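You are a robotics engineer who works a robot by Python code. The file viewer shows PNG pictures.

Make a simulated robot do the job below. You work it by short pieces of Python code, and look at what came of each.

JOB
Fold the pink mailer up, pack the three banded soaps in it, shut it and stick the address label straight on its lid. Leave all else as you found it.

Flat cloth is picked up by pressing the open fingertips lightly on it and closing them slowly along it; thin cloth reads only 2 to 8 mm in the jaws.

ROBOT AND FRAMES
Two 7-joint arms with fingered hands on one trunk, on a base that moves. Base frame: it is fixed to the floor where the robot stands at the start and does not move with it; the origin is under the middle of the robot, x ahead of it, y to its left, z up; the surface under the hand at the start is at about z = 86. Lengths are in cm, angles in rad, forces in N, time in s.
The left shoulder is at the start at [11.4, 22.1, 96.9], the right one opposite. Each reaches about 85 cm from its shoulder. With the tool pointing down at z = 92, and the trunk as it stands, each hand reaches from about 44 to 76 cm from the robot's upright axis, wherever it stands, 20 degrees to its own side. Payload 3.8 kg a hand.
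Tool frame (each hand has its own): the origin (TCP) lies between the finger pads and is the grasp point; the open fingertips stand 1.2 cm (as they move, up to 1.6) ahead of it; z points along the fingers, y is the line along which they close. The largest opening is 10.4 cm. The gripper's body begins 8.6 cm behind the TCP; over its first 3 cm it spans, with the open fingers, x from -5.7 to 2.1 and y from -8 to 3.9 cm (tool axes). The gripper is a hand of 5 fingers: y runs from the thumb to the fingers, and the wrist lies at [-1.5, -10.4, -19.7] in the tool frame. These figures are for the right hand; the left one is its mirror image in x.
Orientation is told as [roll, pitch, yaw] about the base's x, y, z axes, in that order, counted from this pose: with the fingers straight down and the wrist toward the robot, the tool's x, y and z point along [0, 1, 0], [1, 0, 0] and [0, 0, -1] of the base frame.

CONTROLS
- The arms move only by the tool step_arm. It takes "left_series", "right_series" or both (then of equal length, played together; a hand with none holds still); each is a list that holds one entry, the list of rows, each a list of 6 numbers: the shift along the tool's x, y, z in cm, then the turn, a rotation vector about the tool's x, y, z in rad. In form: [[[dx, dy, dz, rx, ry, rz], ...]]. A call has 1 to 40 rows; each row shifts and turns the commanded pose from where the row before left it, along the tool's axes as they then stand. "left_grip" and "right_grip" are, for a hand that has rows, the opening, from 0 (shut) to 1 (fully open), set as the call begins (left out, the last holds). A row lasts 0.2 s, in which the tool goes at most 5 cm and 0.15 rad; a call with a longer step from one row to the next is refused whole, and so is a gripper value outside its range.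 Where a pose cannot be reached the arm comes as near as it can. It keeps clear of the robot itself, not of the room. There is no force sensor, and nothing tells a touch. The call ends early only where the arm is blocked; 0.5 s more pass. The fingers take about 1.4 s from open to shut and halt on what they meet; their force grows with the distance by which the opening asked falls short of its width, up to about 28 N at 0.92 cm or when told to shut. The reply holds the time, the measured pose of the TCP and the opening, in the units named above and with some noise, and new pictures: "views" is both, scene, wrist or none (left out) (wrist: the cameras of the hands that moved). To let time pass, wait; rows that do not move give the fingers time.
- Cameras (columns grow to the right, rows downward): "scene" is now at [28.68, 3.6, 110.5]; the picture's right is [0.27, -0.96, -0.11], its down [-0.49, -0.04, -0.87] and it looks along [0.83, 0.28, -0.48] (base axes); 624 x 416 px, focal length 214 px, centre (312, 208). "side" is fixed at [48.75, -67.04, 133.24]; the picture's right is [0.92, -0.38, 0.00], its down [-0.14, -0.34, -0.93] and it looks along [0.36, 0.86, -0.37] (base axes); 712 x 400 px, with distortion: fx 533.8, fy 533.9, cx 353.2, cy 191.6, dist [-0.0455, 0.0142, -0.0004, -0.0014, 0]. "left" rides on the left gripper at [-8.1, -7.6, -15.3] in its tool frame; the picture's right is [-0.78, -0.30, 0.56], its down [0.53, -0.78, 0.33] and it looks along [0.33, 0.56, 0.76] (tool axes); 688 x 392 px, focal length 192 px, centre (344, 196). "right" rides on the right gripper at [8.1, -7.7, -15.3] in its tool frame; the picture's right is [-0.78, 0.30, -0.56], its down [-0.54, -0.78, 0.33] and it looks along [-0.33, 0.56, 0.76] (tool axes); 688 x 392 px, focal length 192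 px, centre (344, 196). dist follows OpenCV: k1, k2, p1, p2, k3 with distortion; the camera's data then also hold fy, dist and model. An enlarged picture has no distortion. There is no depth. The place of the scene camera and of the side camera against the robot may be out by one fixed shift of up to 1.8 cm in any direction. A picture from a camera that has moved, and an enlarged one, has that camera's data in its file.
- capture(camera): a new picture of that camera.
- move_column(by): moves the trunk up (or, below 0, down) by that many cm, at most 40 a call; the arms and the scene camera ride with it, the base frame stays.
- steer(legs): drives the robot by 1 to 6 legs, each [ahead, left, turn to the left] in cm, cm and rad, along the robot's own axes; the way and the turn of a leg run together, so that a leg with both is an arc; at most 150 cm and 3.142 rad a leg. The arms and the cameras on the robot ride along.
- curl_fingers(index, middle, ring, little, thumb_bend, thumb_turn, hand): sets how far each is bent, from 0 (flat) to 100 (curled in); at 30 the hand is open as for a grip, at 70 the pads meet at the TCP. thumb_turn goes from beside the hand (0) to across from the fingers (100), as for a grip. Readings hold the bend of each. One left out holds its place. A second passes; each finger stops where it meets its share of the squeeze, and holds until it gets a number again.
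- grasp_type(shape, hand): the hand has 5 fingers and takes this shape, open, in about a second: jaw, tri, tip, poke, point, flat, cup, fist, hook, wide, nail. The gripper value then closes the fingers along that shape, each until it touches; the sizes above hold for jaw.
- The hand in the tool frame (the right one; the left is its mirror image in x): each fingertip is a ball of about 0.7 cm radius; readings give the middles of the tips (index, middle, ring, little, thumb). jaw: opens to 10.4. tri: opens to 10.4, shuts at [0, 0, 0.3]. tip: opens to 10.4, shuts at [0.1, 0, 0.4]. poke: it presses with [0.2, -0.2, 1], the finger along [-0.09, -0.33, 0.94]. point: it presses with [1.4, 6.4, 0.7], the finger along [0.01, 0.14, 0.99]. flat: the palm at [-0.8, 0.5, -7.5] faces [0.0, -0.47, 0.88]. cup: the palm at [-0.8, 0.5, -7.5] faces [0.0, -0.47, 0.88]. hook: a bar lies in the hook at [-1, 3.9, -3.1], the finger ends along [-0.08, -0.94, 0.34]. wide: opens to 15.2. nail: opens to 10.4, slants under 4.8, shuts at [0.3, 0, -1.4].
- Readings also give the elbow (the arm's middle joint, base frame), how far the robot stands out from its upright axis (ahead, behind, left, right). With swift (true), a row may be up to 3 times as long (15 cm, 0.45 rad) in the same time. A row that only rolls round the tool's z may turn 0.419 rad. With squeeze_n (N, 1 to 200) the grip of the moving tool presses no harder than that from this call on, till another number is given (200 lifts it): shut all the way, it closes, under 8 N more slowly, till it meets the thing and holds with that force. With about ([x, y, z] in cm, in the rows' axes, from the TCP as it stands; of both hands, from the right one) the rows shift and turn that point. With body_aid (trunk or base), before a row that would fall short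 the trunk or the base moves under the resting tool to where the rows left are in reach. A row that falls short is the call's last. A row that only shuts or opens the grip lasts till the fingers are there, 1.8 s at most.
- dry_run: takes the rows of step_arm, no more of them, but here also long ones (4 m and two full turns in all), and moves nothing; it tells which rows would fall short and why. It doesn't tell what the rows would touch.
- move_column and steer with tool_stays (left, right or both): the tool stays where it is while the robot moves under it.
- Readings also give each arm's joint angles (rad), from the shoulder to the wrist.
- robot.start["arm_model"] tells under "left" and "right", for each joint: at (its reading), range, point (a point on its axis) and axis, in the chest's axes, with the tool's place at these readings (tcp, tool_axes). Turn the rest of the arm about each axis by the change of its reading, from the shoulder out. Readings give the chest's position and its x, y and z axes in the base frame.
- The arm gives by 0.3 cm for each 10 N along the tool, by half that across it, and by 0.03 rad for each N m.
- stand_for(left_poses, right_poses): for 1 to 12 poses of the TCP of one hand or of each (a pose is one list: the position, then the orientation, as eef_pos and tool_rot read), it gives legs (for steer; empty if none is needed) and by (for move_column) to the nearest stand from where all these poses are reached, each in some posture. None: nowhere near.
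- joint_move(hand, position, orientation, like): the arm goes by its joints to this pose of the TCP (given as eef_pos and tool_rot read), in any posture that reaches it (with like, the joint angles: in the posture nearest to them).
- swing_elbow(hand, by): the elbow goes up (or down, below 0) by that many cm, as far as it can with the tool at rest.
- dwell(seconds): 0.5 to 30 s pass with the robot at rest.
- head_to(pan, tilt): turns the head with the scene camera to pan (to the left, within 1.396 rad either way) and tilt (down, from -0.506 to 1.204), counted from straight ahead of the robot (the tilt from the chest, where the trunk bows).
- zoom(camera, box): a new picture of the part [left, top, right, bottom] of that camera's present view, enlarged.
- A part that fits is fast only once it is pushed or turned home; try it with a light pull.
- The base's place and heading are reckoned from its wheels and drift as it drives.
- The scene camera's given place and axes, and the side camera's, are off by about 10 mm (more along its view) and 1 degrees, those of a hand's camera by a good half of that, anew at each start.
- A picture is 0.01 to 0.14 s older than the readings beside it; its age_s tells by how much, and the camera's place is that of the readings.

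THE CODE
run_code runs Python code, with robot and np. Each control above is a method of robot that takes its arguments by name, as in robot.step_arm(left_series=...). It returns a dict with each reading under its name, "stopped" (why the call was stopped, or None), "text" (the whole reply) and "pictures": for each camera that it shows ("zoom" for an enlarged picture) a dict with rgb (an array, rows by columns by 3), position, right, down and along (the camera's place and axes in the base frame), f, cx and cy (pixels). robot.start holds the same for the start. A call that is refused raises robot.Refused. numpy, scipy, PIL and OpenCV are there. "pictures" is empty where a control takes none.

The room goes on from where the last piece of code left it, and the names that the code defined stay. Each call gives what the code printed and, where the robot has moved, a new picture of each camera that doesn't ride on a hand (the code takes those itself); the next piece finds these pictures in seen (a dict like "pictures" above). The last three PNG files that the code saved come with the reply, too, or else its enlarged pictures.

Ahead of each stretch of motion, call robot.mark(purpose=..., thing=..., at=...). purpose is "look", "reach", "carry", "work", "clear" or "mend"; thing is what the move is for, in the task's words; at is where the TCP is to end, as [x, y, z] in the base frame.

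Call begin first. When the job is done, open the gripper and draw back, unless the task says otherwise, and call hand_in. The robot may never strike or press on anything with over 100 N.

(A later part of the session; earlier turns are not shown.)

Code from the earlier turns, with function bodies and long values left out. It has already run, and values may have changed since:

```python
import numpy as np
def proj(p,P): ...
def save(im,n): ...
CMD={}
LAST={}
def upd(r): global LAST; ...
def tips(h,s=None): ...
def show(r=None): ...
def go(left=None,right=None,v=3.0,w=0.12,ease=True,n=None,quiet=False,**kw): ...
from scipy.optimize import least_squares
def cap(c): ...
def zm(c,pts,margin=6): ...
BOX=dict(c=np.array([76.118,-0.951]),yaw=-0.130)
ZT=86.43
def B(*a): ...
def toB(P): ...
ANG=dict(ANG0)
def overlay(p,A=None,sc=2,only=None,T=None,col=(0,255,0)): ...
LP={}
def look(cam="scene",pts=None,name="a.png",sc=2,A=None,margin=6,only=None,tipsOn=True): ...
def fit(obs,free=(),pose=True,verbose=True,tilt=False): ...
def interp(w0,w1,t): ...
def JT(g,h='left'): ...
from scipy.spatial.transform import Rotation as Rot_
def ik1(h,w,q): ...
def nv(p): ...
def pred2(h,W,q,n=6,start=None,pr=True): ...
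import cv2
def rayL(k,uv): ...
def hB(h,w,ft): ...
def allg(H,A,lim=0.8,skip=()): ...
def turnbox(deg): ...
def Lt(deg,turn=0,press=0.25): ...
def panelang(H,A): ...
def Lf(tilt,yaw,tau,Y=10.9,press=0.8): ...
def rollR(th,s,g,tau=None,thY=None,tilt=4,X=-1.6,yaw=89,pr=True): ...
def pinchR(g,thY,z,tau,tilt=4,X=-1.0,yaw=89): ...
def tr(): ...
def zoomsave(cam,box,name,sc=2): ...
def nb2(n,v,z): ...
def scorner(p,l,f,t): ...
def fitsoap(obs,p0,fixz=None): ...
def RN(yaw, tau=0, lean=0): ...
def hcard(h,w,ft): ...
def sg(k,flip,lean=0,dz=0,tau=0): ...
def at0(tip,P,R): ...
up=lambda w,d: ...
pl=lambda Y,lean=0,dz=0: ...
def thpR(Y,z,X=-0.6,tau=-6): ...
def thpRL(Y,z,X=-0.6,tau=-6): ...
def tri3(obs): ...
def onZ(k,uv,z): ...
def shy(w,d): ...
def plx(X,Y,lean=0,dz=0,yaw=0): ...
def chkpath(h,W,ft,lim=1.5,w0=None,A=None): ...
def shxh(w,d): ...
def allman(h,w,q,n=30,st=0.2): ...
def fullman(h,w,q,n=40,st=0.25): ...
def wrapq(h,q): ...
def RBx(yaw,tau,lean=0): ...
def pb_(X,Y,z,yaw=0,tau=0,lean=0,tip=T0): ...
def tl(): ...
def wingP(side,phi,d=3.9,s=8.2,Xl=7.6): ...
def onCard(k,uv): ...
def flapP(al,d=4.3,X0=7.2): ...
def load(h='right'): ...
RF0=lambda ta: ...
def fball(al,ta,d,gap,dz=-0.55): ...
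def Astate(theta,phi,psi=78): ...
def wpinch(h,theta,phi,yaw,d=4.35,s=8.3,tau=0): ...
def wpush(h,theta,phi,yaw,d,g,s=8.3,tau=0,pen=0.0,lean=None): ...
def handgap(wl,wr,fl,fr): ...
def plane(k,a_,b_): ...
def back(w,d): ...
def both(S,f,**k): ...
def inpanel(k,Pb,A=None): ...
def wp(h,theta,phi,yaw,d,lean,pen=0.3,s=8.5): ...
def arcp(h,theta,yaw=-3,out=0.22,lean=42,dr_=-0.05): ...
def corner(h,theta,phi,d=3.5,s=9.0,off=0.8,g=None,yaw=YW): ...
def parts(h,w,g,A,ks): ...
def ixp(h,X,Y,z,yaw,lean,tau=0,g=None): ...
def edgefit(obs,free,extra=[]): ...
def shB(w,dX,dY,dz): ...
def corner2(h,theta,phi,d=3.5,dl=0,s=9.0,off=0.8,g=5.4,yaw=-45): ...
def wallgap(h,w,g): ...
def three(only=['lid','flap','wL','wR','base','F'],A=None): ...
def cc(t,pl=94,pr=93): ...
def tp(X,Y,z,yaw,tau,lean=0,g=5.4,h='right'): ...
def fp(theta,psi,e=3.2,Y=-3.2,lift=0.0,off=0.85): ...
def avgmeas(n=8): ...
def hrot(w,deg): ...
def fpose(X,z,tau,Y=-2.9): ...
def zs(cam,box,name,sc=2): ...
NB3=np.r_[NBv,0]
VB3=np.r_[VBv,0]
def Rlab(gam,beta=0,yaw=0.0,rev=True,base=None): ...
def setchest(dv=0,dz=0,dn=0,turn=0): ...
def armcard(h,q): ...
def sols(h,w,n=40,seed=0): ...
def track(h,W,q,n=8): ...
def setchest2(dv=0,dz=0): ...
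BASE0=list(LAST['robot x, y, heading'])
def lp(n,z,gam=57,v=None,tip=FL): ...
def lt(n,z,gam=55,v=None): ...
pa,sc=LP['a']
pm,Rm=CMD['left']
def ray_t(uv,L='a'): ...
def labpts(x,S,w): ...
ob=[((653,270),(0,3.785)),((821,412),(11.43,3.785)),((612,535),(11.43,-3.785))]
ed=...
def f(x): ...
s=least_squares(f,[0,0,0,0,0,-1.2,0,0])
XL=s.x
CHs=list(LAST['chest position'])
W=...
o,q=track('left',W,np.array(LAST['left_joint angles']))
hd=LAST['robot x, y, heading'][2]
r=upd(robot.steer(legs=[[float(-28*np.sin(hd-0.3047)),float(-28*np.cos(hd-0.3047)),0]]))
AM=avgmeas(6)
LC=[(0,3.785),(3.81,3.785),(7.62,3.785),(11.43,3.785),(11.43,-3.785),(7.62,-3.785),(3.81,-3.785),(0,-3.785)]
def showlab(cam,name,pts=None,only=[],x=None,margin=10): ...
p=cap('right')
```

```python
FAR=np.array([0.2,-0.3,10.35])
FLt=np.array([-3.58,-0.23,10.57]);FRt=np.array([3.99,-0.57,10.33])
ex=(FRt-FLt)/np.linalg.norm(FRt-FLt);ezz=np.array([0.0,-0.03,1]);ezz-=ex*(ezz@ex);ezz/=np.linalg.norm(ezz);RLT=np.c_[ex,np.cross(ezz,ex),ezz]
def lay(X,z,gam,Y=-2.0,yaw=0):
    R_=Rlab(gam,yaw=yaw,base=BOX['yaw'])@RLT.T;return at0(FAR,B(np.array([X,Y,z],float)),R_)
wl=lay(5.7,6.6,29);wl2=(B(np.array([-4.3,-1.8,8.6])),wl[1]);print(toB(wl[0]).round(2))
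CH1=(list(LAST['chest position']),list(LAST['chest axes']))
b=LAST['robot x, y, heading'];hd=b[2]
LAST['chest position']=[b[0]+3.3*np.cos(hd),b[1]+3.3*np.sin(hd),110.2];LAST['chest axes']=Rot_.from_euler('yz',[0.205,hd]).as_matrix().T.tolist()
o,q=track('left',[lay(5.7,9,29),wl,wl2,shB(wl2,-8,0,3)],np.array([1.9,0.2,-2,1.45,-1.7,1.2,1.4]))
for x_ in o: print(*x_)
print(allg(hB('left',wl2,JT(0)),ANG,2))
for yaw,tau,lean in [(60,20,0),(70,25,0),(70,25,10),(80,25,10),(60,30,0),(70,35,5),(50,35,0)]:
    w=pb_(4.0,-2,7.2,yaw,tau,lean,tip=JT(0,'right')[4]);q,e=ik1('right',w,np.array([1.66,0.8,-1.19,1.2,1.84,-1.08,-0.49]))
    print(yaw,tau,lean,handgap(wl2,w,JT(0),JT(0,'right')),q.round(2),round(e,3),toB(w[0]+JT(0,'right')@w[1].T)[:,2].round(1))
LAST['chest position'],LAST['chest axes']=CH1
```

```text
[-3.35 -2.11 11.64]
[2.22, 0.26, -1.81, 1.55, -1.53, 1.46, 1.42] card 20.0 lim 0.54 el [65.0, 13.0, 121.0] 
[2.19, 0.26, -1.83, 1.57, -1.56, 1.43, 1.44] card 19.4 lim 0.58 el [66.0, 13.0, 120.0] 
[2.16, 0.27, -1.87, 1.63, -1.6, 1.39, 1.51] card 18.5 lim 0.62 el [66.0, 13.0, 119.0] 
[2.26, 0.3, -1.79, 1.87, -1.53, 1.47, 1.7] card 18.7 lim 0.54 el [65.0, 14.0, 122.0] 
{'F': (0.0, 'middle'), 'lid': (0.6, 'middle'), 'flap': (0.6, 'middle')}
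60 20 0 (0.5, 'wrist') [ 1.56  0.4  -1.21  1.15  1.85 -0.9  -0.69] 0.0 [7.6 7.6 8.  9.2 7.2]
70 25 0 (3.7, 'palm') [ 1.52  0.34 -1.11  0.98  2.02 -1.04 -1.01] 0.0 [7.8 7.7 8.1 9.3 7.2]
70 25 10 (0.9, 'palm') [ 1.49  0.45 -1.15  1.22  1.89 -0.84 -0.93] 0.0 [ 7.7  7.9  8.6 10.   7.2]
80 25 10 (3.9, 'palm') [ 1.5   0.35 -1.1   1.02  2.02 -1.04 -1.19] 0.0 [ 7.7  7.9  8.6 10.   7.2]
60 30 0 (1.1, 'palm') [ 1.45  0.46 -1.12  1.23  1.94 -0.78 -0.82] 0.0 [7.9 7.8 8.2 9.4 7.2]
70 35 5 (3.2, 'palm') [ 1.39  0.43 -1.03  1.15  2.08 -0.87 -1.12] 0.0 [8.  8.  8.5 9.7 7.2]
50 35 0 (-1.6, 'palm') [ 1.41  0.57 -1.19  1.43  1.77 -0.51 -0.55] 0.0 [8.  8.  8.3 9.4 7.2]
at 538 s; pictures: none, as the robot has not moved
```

```python
wh=lay(5.6,17.5,36)
mid=interp(CMD['left'],wh,0.5)
W=[(mid[0]-2*NB3,mid[1]),wh]
o,q=track('left',[CMD['left']]+W,np.array(LAST['left_joint angles']))
for x_,w in zip(o,[CMD['left']]+W): print(*x_,hcard('left',w,JT(0)),handgap(w,CMD['right'],JT(0),JT(.5,'right')))
robot.mark(purpose='carry',thing='address label to the lid of the pink mailer',at=list(map(float,lay(5.7,6.6,36)[0])))
go(left=W,v=3.5,quiet=True)
r=upd(robot.move_column(by=-8));print(r['stopped'],r['chest position'])
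AM=avgmeas(6)
for h in AM: CMD[h]=AM[h]
show();print(toB(CMD['left'][0]+CMD['left'][1]@FAR).round(2))
PL=B([[-7.5,11.5,6.5],[-7.5,-11.5,6.5],[7,11.5,6.5],[7,-11.5,6.5],[-5,-2,15]])
def lidviews(cams=('scene','left','right'),pts=PL):
    for c,nm in zip(('scene','left','right'),('c.png','a.png','b.png')):
        if c in cams: look(c,pts,nm,2,only=[],tipsOn=False)
lidviews()
```

```text
[1.91, 0.62, -1.89, 0.9, -1.33, 1.5, 0.34] card 12.9 lim 0.51 el [60.0, 23.0, 128.0]  ('palm', 8.6) (42.0, 'little')
[2.01, 0.56, -1.89, 1.39, -1.4, 1.43, 0.91] card 14.0 lim 0.58 el [60.0, 22.0, 131.0]  ('cam', 19.5) (27.2, 'little')
[2.01, 0.15, -1.86, 1.23, -1.42, 1.44, 1.19] card 24.4 lim 0.55 el [62.0, 10.0, 132.0]  ('cam', 34.6) (13.0, 'little')
None [32.59, -1.27, 114.02]
t 543.4 stopped: None
left [88.76, 12.6, 102.33] [-0.083, 0.907, -2.825] err [0. 0. 0.] gap 0.01 bend [71.0, 71.0, 72.0, 72.0, 69.0, 100.0] elbow [58.53, 30.83, 120.59] q [1.98, 0.22, -1.64, 1.34, -1.6, 1.58, 1.27]
right [96.96, -5.94, 103.75] [0.001, -0.206, 1.16] err [0. 0. 0.] gap 5.38 bend [49.0, 50.0, 49.0, 49.0, 50.0, 100.0] elbow [67.27, -30.48, 103.28] q [1.2, 0.53, -0.38, 1.36, 1.27, -1.5, -0.53]
[ 5.56 -2.    9.77]
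at 543 s; pictures: scene, side, c.png, a.png, b.png
```

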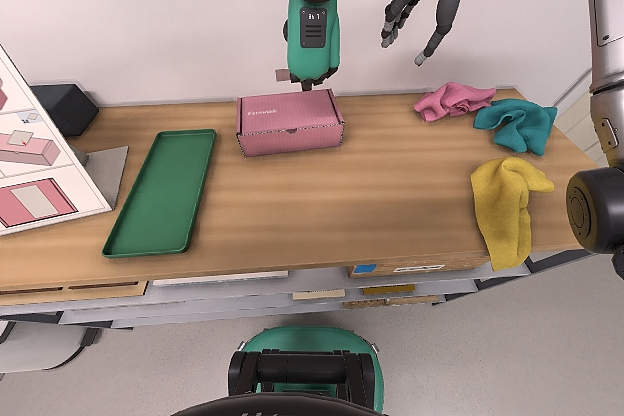

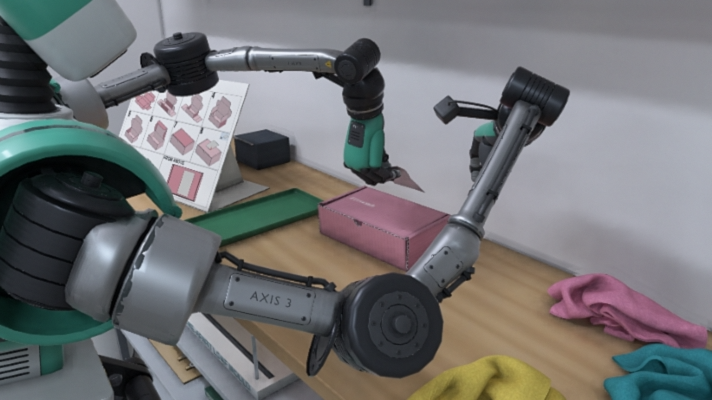

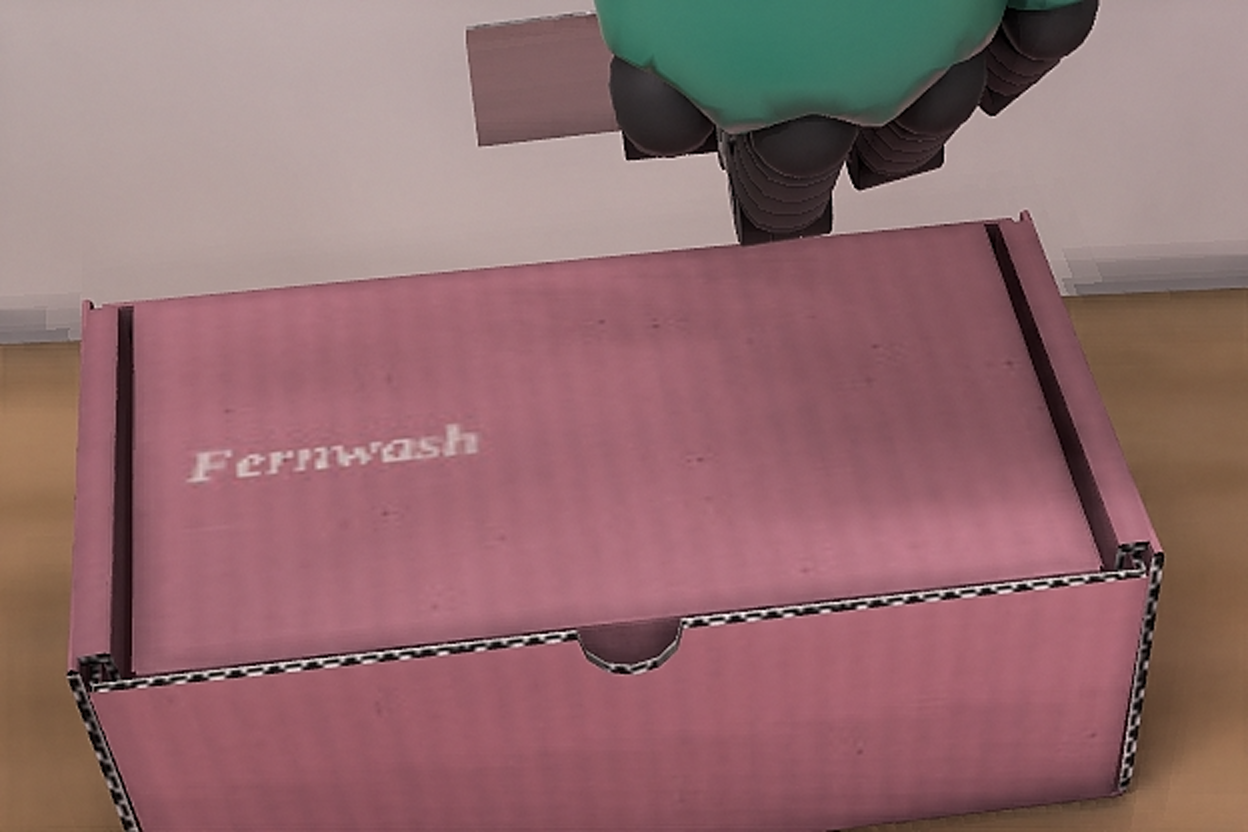

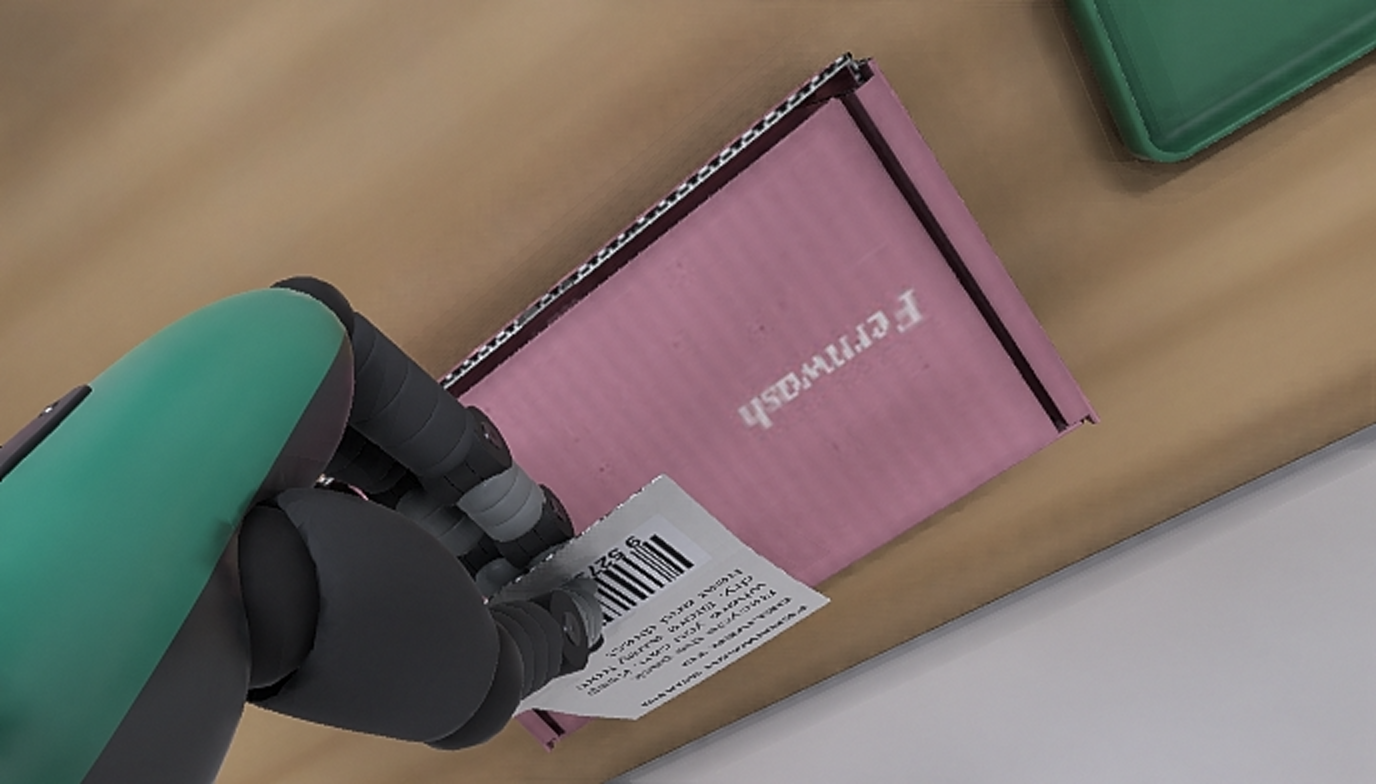

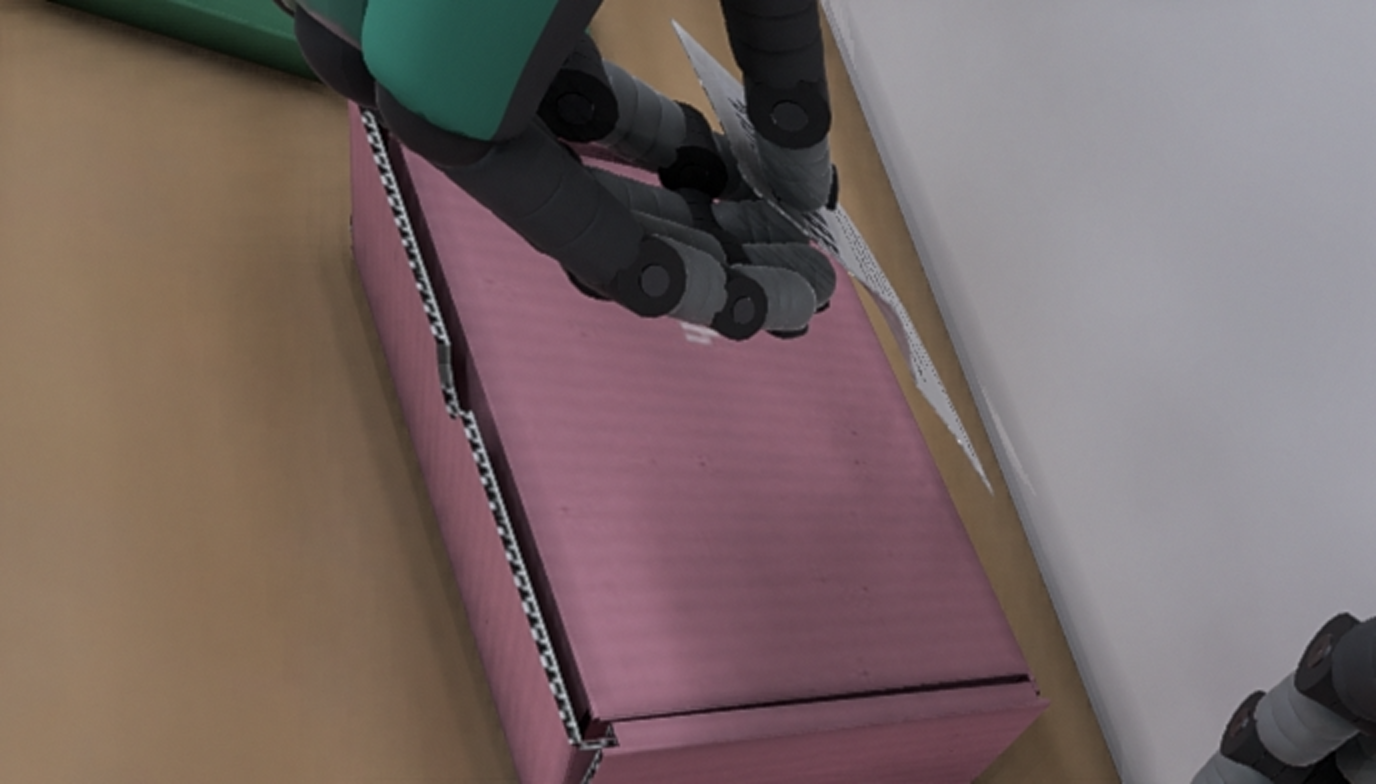

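```python
ZB=ZT+6.63;ZF=ZT+6.2
def oz(L,uv,z): return toB(onZ(L,uv,z))[:2].round(2).tolist()
print('a BL',oz('a',(1058,432),ZB),'BR',oz('a',(562,733),ZB),'FL',oz('a',(838,99),ZF),'Fmid',oz('a',(470,397),ZF),'Bmid',oz('a',(830,573),ZB))
print('b BR',oz('b',(1027,682),ZB),'FR',oz('b',(608,722),ZF),'Bmid',oz('b',(900,390),ZB),'Fmid',oz('b',(470,350),ZF))
print('c BL',oz('c',(133,305),ZB),'BR',oz('c',(985,225),ZB),'FL',oz('c',(132,675),ZF),'FR',oz('c',(1101,571),ZF))
for nm,ob in [('FL',[('a',(830,600)),('c',(479,146))]),('FR',[('a',(636,720)),('b',(992,494))]),('NL',[('a',(665,475)),('b',(672,20))]),('NL',[('a',(665,475)),('c',(467,28))])]:
    X,e=tri3(ob);print(nm,toB(X).round(2),e)
print(toB(CMD['left'][0]).round(2),toB(tips('left')).round(2))
look('side',B([[-7.5,11.5,6.5],[-7.5,-11.5,6.5],[7,11.5,6.5],[7,-11.5,6.5],[-5,-2,17]]),'d.png',2,only=['lid'],tipsOn=False)
```

```text
a BL [6.45, 10.42] BR [6.59, -9.89] FL [-6.14, 10.3] Fmid [-5.89, -3.88] Bmid [6.6, 2.03]
b BR [6.1, -11.07] FR [-6.17, -10.83] Bmid [6.34, 0.91] Fmid [-6.43, 0.65]
c BL [6.33, 10.22] BR [6.41, -10.16] FL [-6.51, 10.19] FR [-6.47, -10.11]
FL [ 5.27  1.81 10.02] [0.11, 0.11]
FR [ 5.68 -5.8   9.46] [0.12, 0.12]
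NL [-3.62  1.68 16.16] [0.07, 0.07]
NL [-3.66  1.68 16.48] [0.04, 0.04]
[-2.78 -2.1  15.9 ] [[-2.7  -1.72 15.49]
 [-2.75 -3.15 15.47]
 [-2.72 -4.95 15.78]
 [-3.92 -6.33 16.36]
 [-2.19 -2.25 16.3 ]]
at 543 s; pictures: d.png
```

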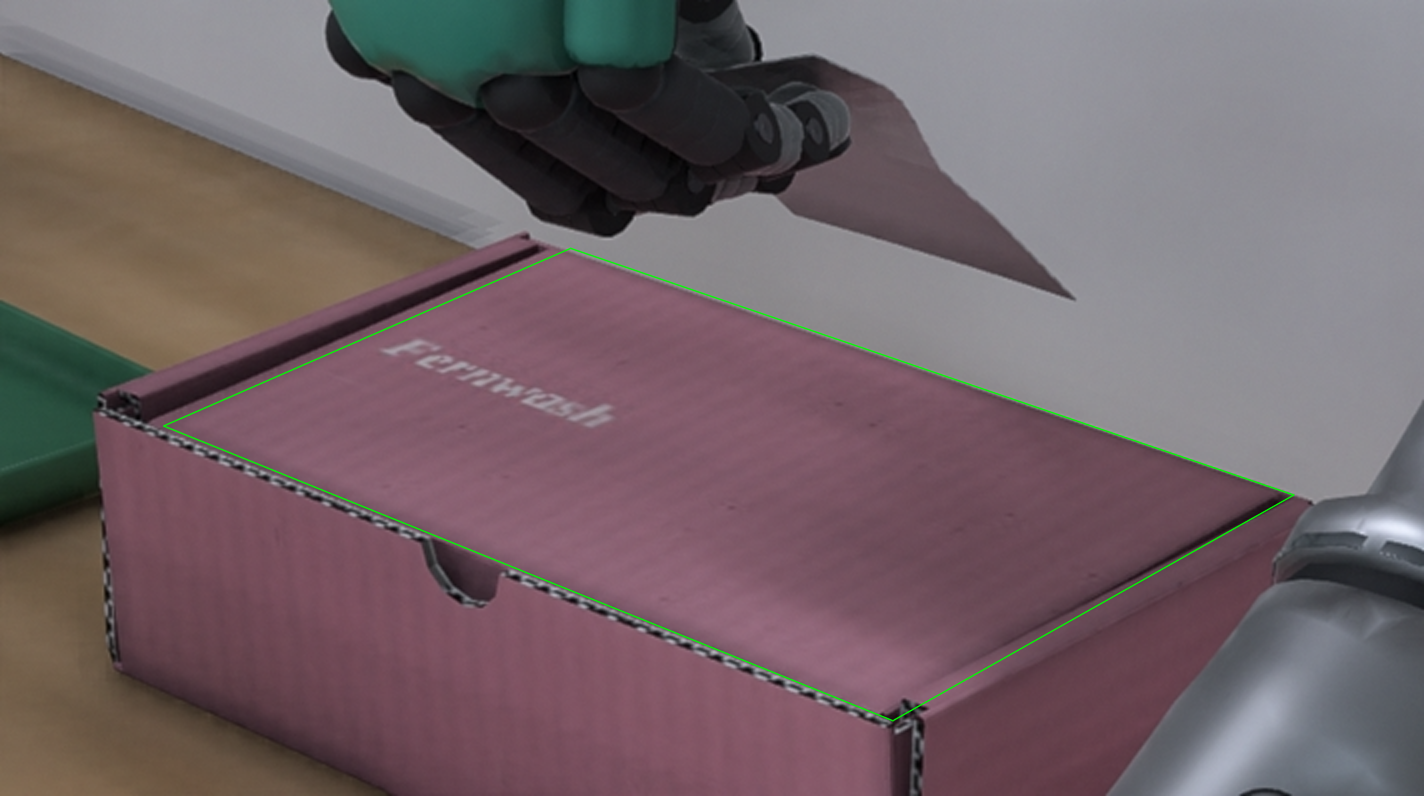

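```python
KP={'BL':(6.45,10.15,6.63),'BR':(6.45,-10.15,6.63),'FL':(-6.25,10.15,6.2),'FR':(-6.25,-10.15,6.2),'TL':(-7.0,11,6.47),'TR':(-7.0,-11,6.47),'nL':(-7.0,1.1,6.47),'nR':(-7.0,-1.1,6.47)}
def bundle(obs,un,cons=[],pr=True):
    cams=sorted({o[0] for o in obs});names=list(un)
    def unpack(x): return {c:x[6*i:6*i+6] for i,c in enumerate(cams)},{n:x[6*len(cams)+3*i:6*len(cams)+3*i+3] for i,n in enumerate(names)}
    def f(x):
        C_,U=unpack(x);o=[]
        for c,uv,n in obs:
            P=np.array(U[n] if n in U else KP[n],float);P=Rot_.from_rotvec(C_[c][3:]).apply(P-[0,0,6.5])+[0,0,6.5]+C_[c][:3]
            p,sc=LP[c];X=B(P);d=(X-p['position'])@p['along'];o+=list((proj(p,X)-np.array(uv)/sc)*d/p['f']/(0.05 if n in U else 0.1))
        for c in cams: o+=list(C_[c][:3]/0.5)+list(C_[c][3:]/0.008)
        for n1,n2,d in cons: o.append((np.linalg.norm(U[n1]-U[n2])-d)/0.05)
        return np.array(o)
    s=least_squares(f,np.r_[np.zeros(6*len(cams)),np.concatenate([un[n] for n in names])]);C_,U=unpack(s.x)
    if pr: print({c:v[:3].round(2).tolist() for c,v in C_.items()},'rms',np.sqrt(np.mean(s.fun[:2*len(obs)]**2)).round(2));print({n:v.round(2).tolist() for n,v in U.items()})
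    return C_,U
obs=[('a',(1058,432),'BL'),('a',(562,733),'BR'),('a',(838,99),'FL'),('a',(850,55),'TL'),('b',(1027,682),'BR'),('b',(608,722),'FR'),('b',(577,743),'TR'),('b',(457,412),'nR'),('b',(440,341),'nL'),
('c',(133,305),'BL'),('c',(985,225),'BR'),('c',(92,688),'TL'),('c',(1143,572),'TR'),('c',(579,633),'nL'),('c',(683,622),'nR'),('d',(547,248),'BL'),('d',(1275,491),'BR'),('d',(100,411),'TL'),('d',(893,724),'TR'),('d',(424,541),'nL'),('d',(503,573),'nR'),
('a',(830,600),'lFL'),('c',(479,146),'lFL'),('d',(797,213),'lFL'),('a',(636,720),'lFR'),('b',(992,494),'lFR'),('d',(1076,300),'lFR'),('a',(665,475),'lNL'),('b',(672,20),'lNL'),('c',(467,28),'lNL')]
C_,U=bundle(obs,{'lFL':(5.3,1.8,10),'lFR':(5.6,-5.8,9.5),'lNL':(-3.6,1.7,16.3)},[('lFL','lFR',7.57)])
print(np.linalg.norm(U['lFL']-U['lNL']))
```

```text
{'a': [0.16, 0.19, -0.07], 'b': [-0.13, -0.5, -0.17], 'c': [0.07, 0.0, -0.06], 'd': [-0.24, 0.06, -0.04]} rms 0.73
{'lFL': [5.12, 1.71, 10.11], 'lFR': [5.18, -5.81, 10.13], 'lNL': [-3.87, 1.6, 16.64]}
11.106077420994941
at 543 s; pictures: none, as the robot has not moved
```

```python
c0=CMD['left'];Pf=B((U['lFL']+U['lFR'])/2);FAR2=(Pf-c0[0])@c0[1]
Rl=Rot_.from_euler('z',-0.55,degrees=True).as_matrix()@c0[1]
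wa=at0(FAR2,B(np.array([5.72,-2.0,7.6])),Rl);wb=at0(FAR2,B(np.array([5.72,-2.0,6.6])),Rl);t_=toB(wb[0]);print(t_.round(2))
wc=(B(np.array([t_[0]-0.9,t_[1],10.8])),Rl);wd_=(B(np.array([t_[0]-1.5,t_[1],9.25])),Rl)
FTL=(tips('left')-c0[0])@c0[1]
print(allg(hB('left',wd_,FTL),ANG,2))
TH0=JT(0,'right')[4]
rp=pb_(4.0,-2,7.3,75,25,0,tip=TH0);rpre=pb_(4.0,-8.5,11.5,75,25,0,tip=TH0)
print(handgap(wd_,rp,FTL,JT(0,'right')),handgap(wb,rpre,FTL,JT(0,'right')))
q=pred2('right',[rpre,rp],np.array(LAST['right_joint angles']))
robot.mark(purpose='carry',thing='lay the address label on the lid',at=list(map(float,wd_[0])))
go(left=[wa,wb],right=[interp(CMD['right'],rpre,0.5),rpre],v=2.0,w=0.1,quiet=True,right_grip=0.02)
go(left=[wc,wd_],v=0.8,quiet=True)
PL=B([[-7.5,11.5,6.5],[-7.5,-11.5,6.5],[7,11.5,6.5],[7,-11.5,6.5],[-5,-2,10]])
lidviews(pts=PL)
```

```text
[-2.21 -1.97 12.38]
{'F': (1.2, 'middle'), 'lid': (1.8, 'middle'), 'flap': (1.8, 'middle')}
(3.9, 'palm') (5.0, 'ring')
0 el [ 61.3 -37.3 108.4] wr [ 94.1 -37.6 112. ] [ 1.46  0.09 -0.42  0.5   1.49 -1.48 -1.3 ] clr [9.  9.  9.  7.5] 
1 el [ 60.9 -34.8 105.5] wr [ 93.6 -31.2 107.8] [ 1.36  0.01 -0.45  0.57  1.46 -1.36 -1.28] clr [9.  9.  9.  7.6]
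at 547 s; pictures: scene, side, c.png, a.png, b.png
```

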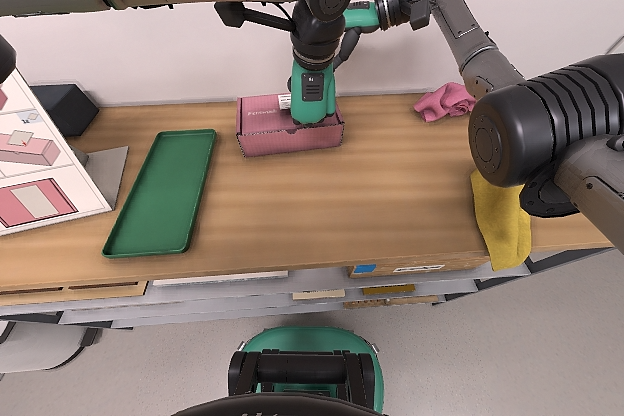

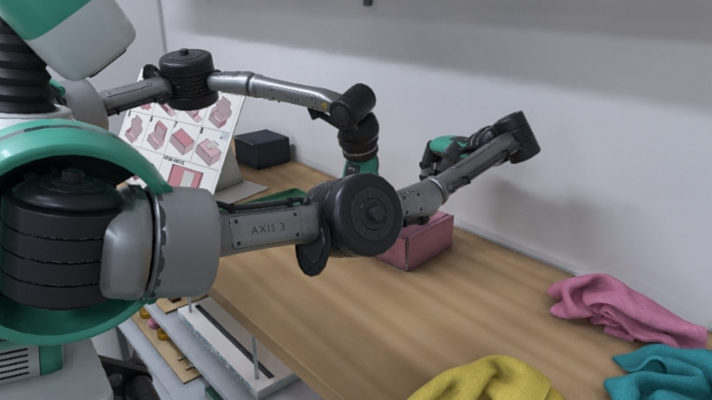

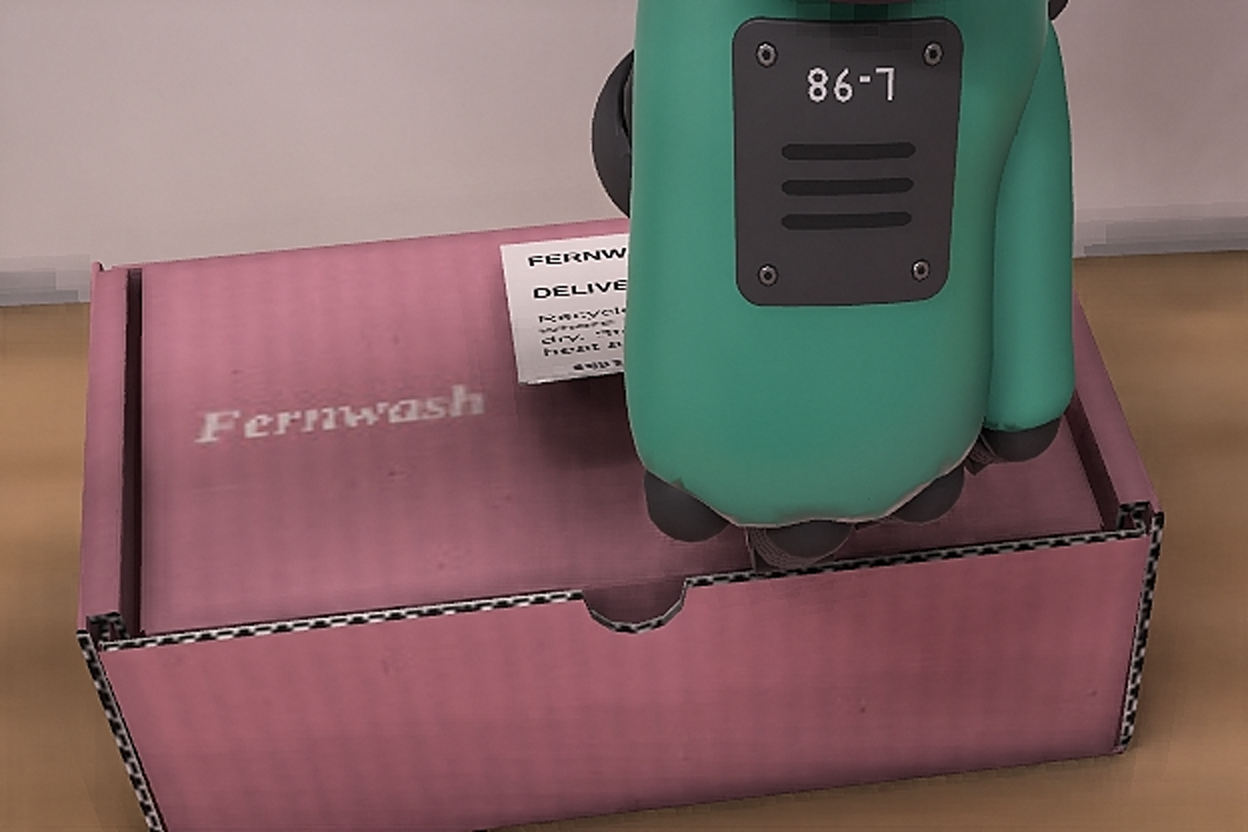

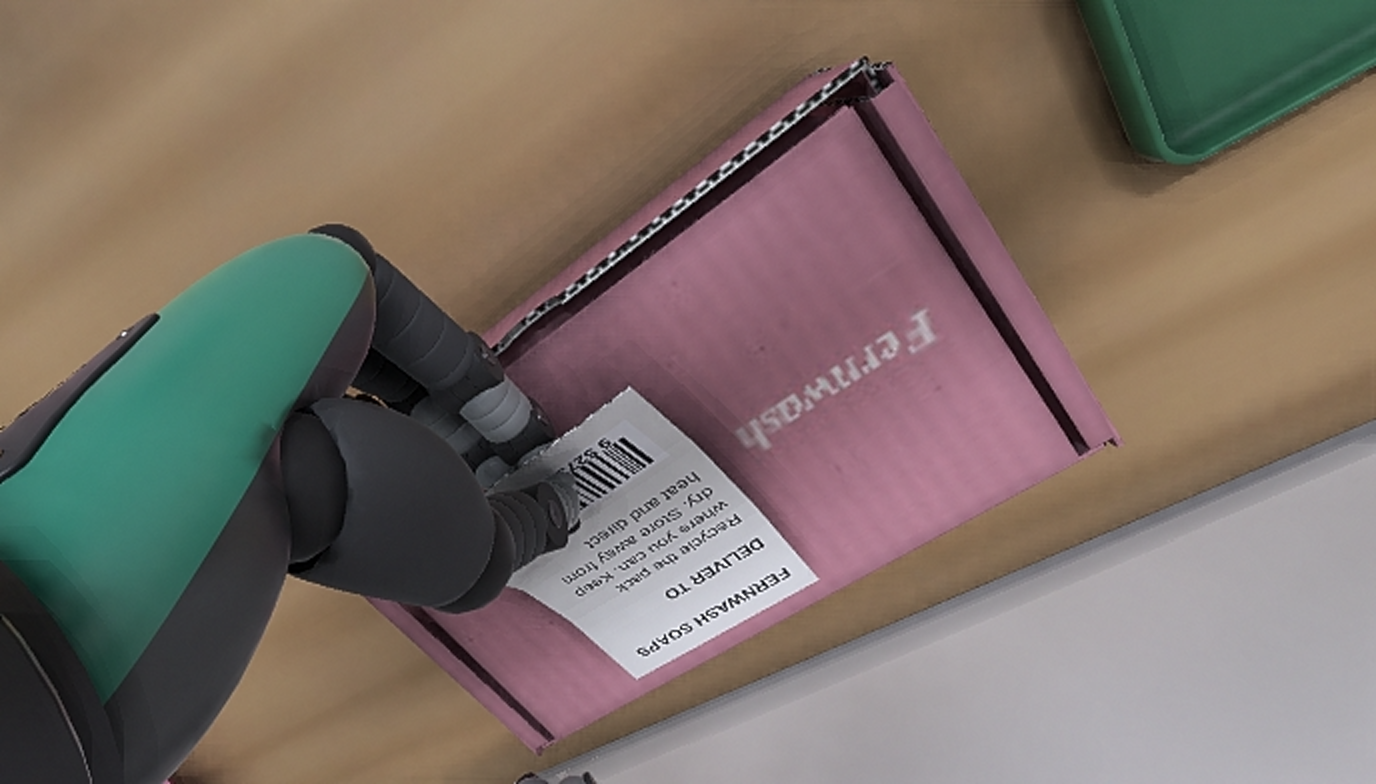

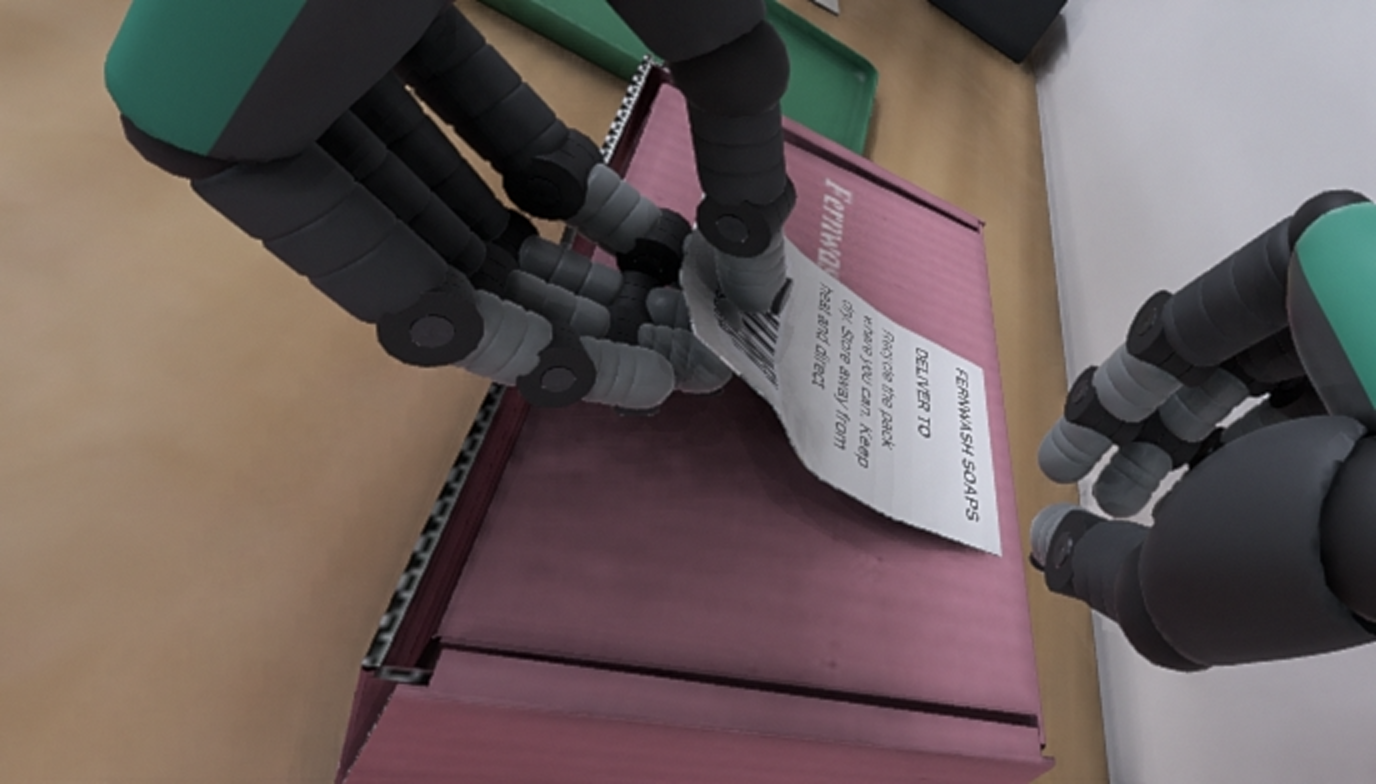

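```python
obs=[('a',(1078,455),'BL'),('a',(551,740),'BR'),('a',(850,105),'FL'),('a',(866,60),'TL'),('b',(1037,724),'BR'),('b',(981,231),'BL'),('b',(441,641),'FR'),('b',(667,82),'FL'),('b',(371,665),'TR'),
('c',(142,268),'BL'),('c',(102,646),'TL'),('c',(1144,532),'TR'),('c',(584,595),'nL'),('c',(686,581),'nR'),
('a',(819,580),'lFL'),('c',(500,245),'lFL'),('b',(982,368),'lFL'),('a',(636,680),'lFR'),('b',(1001,556),'lFR'),('a',(630,387),'lNL'),('c',(523,384),'lNL')]
C_,U=bundle(obs,{'lFL':(5.7,1.8,6.6),'lFR':(5.7,-5.8,6.6),'lNL':(-4.6,1.7,10)},[('lFL','lFR',7.57)])
tl();tr()
```

```text
{'a': [0.22, 0.15, -0.18], 'b': [0.05, -0.31, -0.21], 'c': [0.21, 0.0, -0.21]} rms 0.56
{'lFL': [5.79, 1.8, 6.7], 'lFR': [5.81, -5.74, 6.68], 'lNL': [-4.78, 1.72, 9.84]}
[[-3.56, -1.53, 8.7], [-3.62, -2.96, 8.68], [-3.61, -4.76, 8.98], [-4.82, -6.13, 9.57], [-3.05, -2.07, 9.51]] 0.01
[[3.93, -6.8, 12.12], [5.54, -7.15, 12.08], [7.04, -7.76, 12.32], [8.35, -8.48, 13.59], [3.97, -8.61, 11.38]] 0.36
at 547 s; pictures: none, as the robot has not moved
```

```python
W=[pb_(4.2,-2.6,8.6,75,25,0,tip=TH0),pb_(4.2,-2,7.6,75,25,0,tip=TH0),pb_(4.2,-2,6.95,75,25,0,tip=TH0)]
robot.mark(purpose='work',thing='press the address label onto the lid',at=list(map(float,W[-1][0])))
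wl3=shB(CMD['left'],-0.05,0,-0.5)
go(right=W[:2],v=2.0,quiet=True)
go(right=W[2:],left=[wl3],v=0.4,quiet=True)
tl();tr();print(load('right'))
lidviews(('left','right'),PL)
```

```text
[[-3.74, -1.4, 7.9], [-3.63, -2.98, 7.88], [-3.77, -4.75, 8.33], [-4.98, -6.12, 8.92], [-3.21, -2.04, 8.83]] 0.01
[[4.16, -0.34, 7.9], [5.77, -0.69, 7.86], [7.27, -1.29, 8.11], [8.58, -2.01, 9.38], [4.27, -2.08, 7.37]] 0.43
(array([-0.09,  0.14, -0.27]), array([ 7.,  3., 12.]))
at 551 s; pictures: scene, side, a.png, b.png
```

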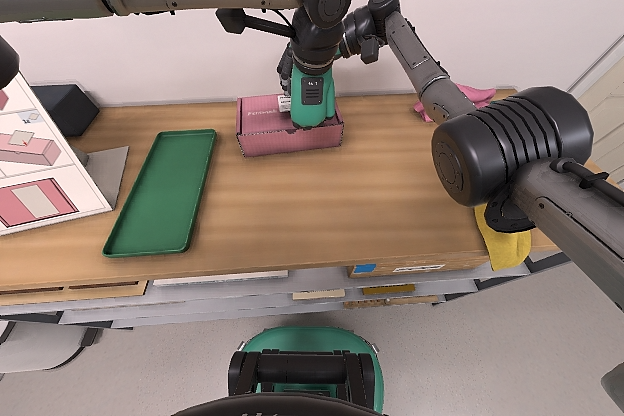

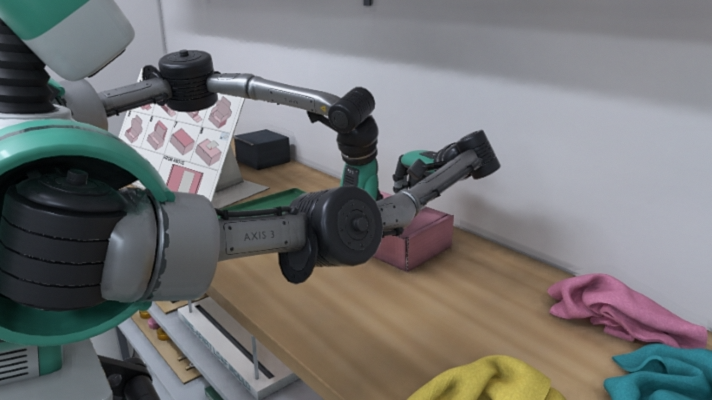

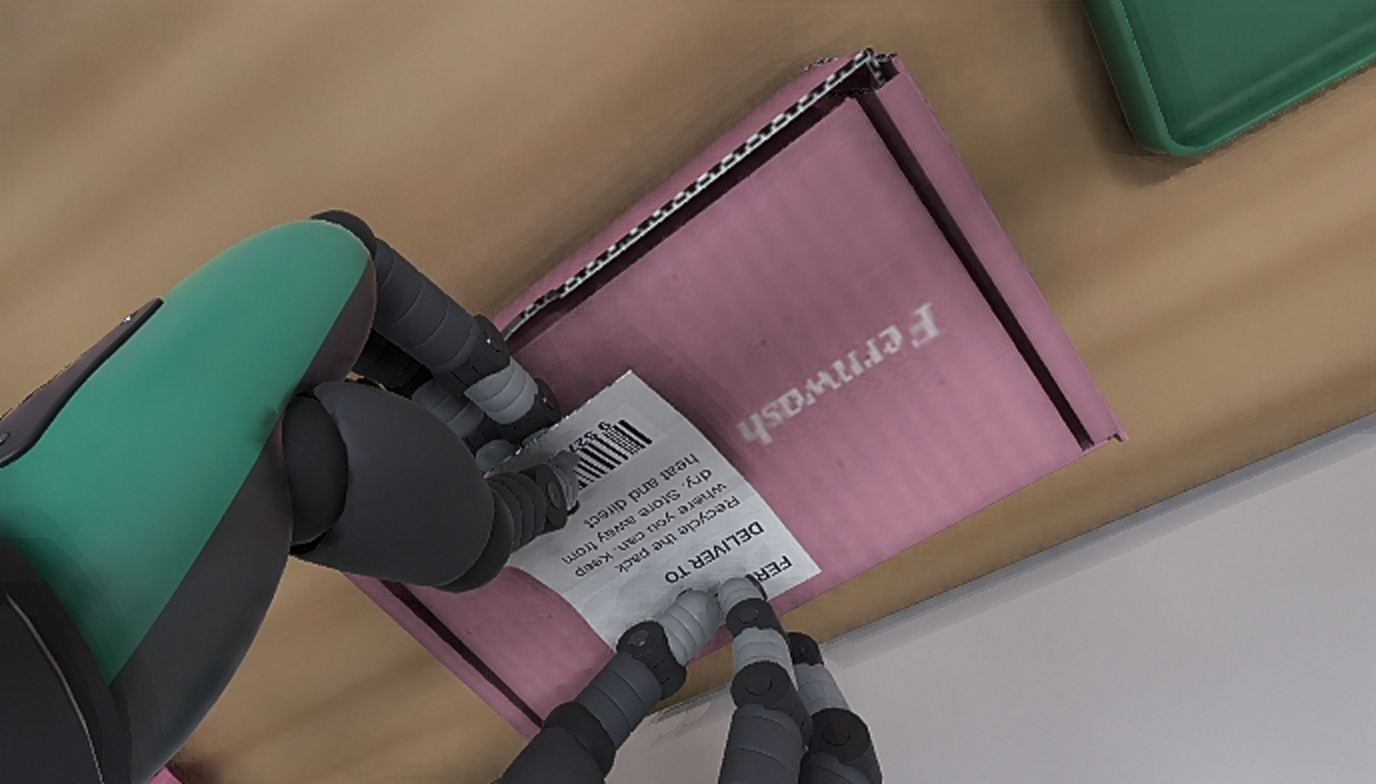

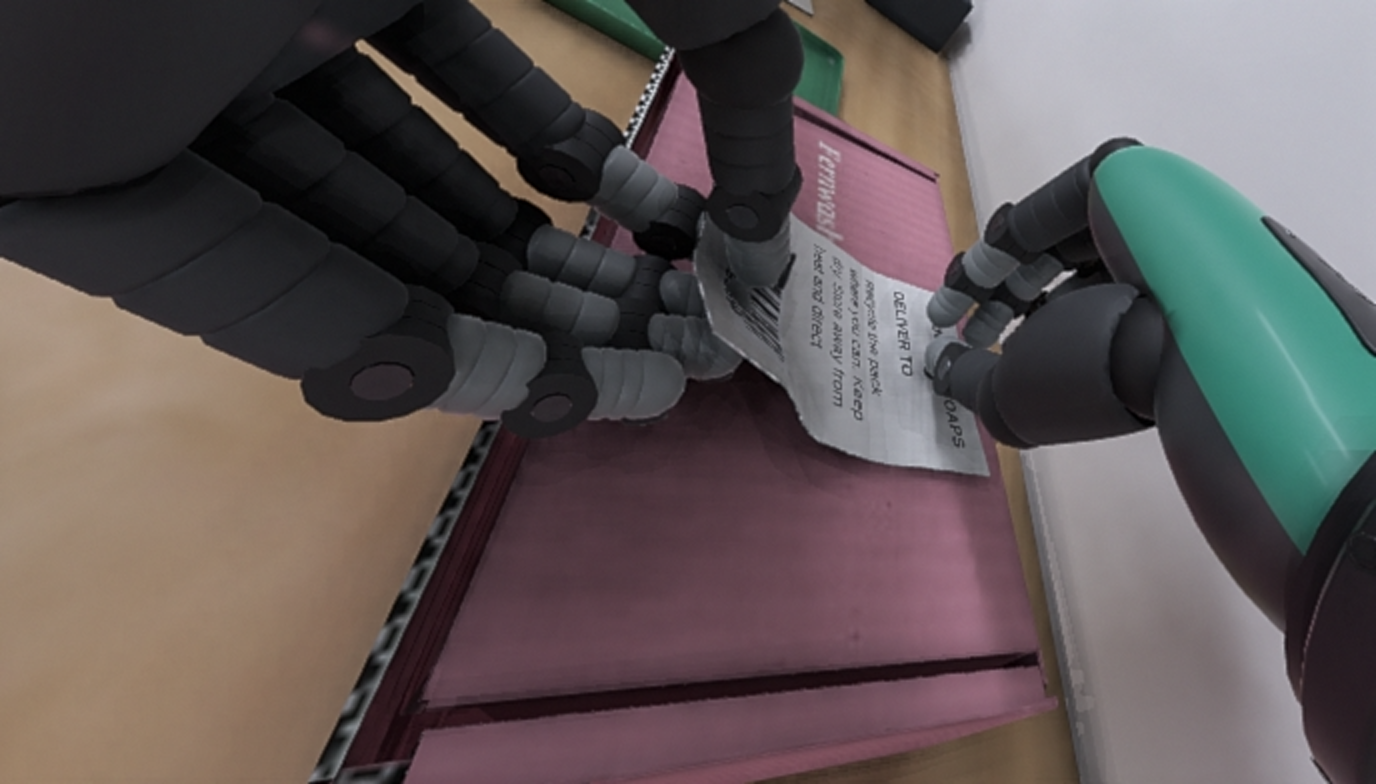

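```python
c0=CMD['left']
W=[shB(c0,-2.2,0,0.35),shB(c0,-5.5,0.8,1.6),shB(c0,-10,13,9)]
o,q=track('left',[c0]+W,np.array(LAST['left_joint angles']));print(*o[-1],hcard('left',W[-1],JT(.3)))
robot.mark(purpose='clear',thing='address label',at=list(map(float,W[-1][0])))
r=upd(robot.curl_fingers(thumb_bend=50,hand='left'));print(r['stopped'],r['left_bend']);tl()
go(left=W[:2],v=1.3,quiet=True)
lidviews(('scene','left','right'),PL)
```

```text
[2.07, 0.75, -1.58, 2.08, -1.51, 1.67, 1.47] card 17.8 lim 0.34 el [60.0, 26.0, 121.0]  ('index', 26.1)
None [71.0, 71.0, 72.0, 72.0, 58.0, 100.0]
[[-3.65, -1.29, 8.01], [-3.46, -3.02, 7.79], [-3.57, -4.67, 8.27], [-4.79, -6.04, 8.86], [-1.41, -2.38, 10.91]] 2.32
at 554 s; pictures: scene, side, c.png, a.png, b.png
```

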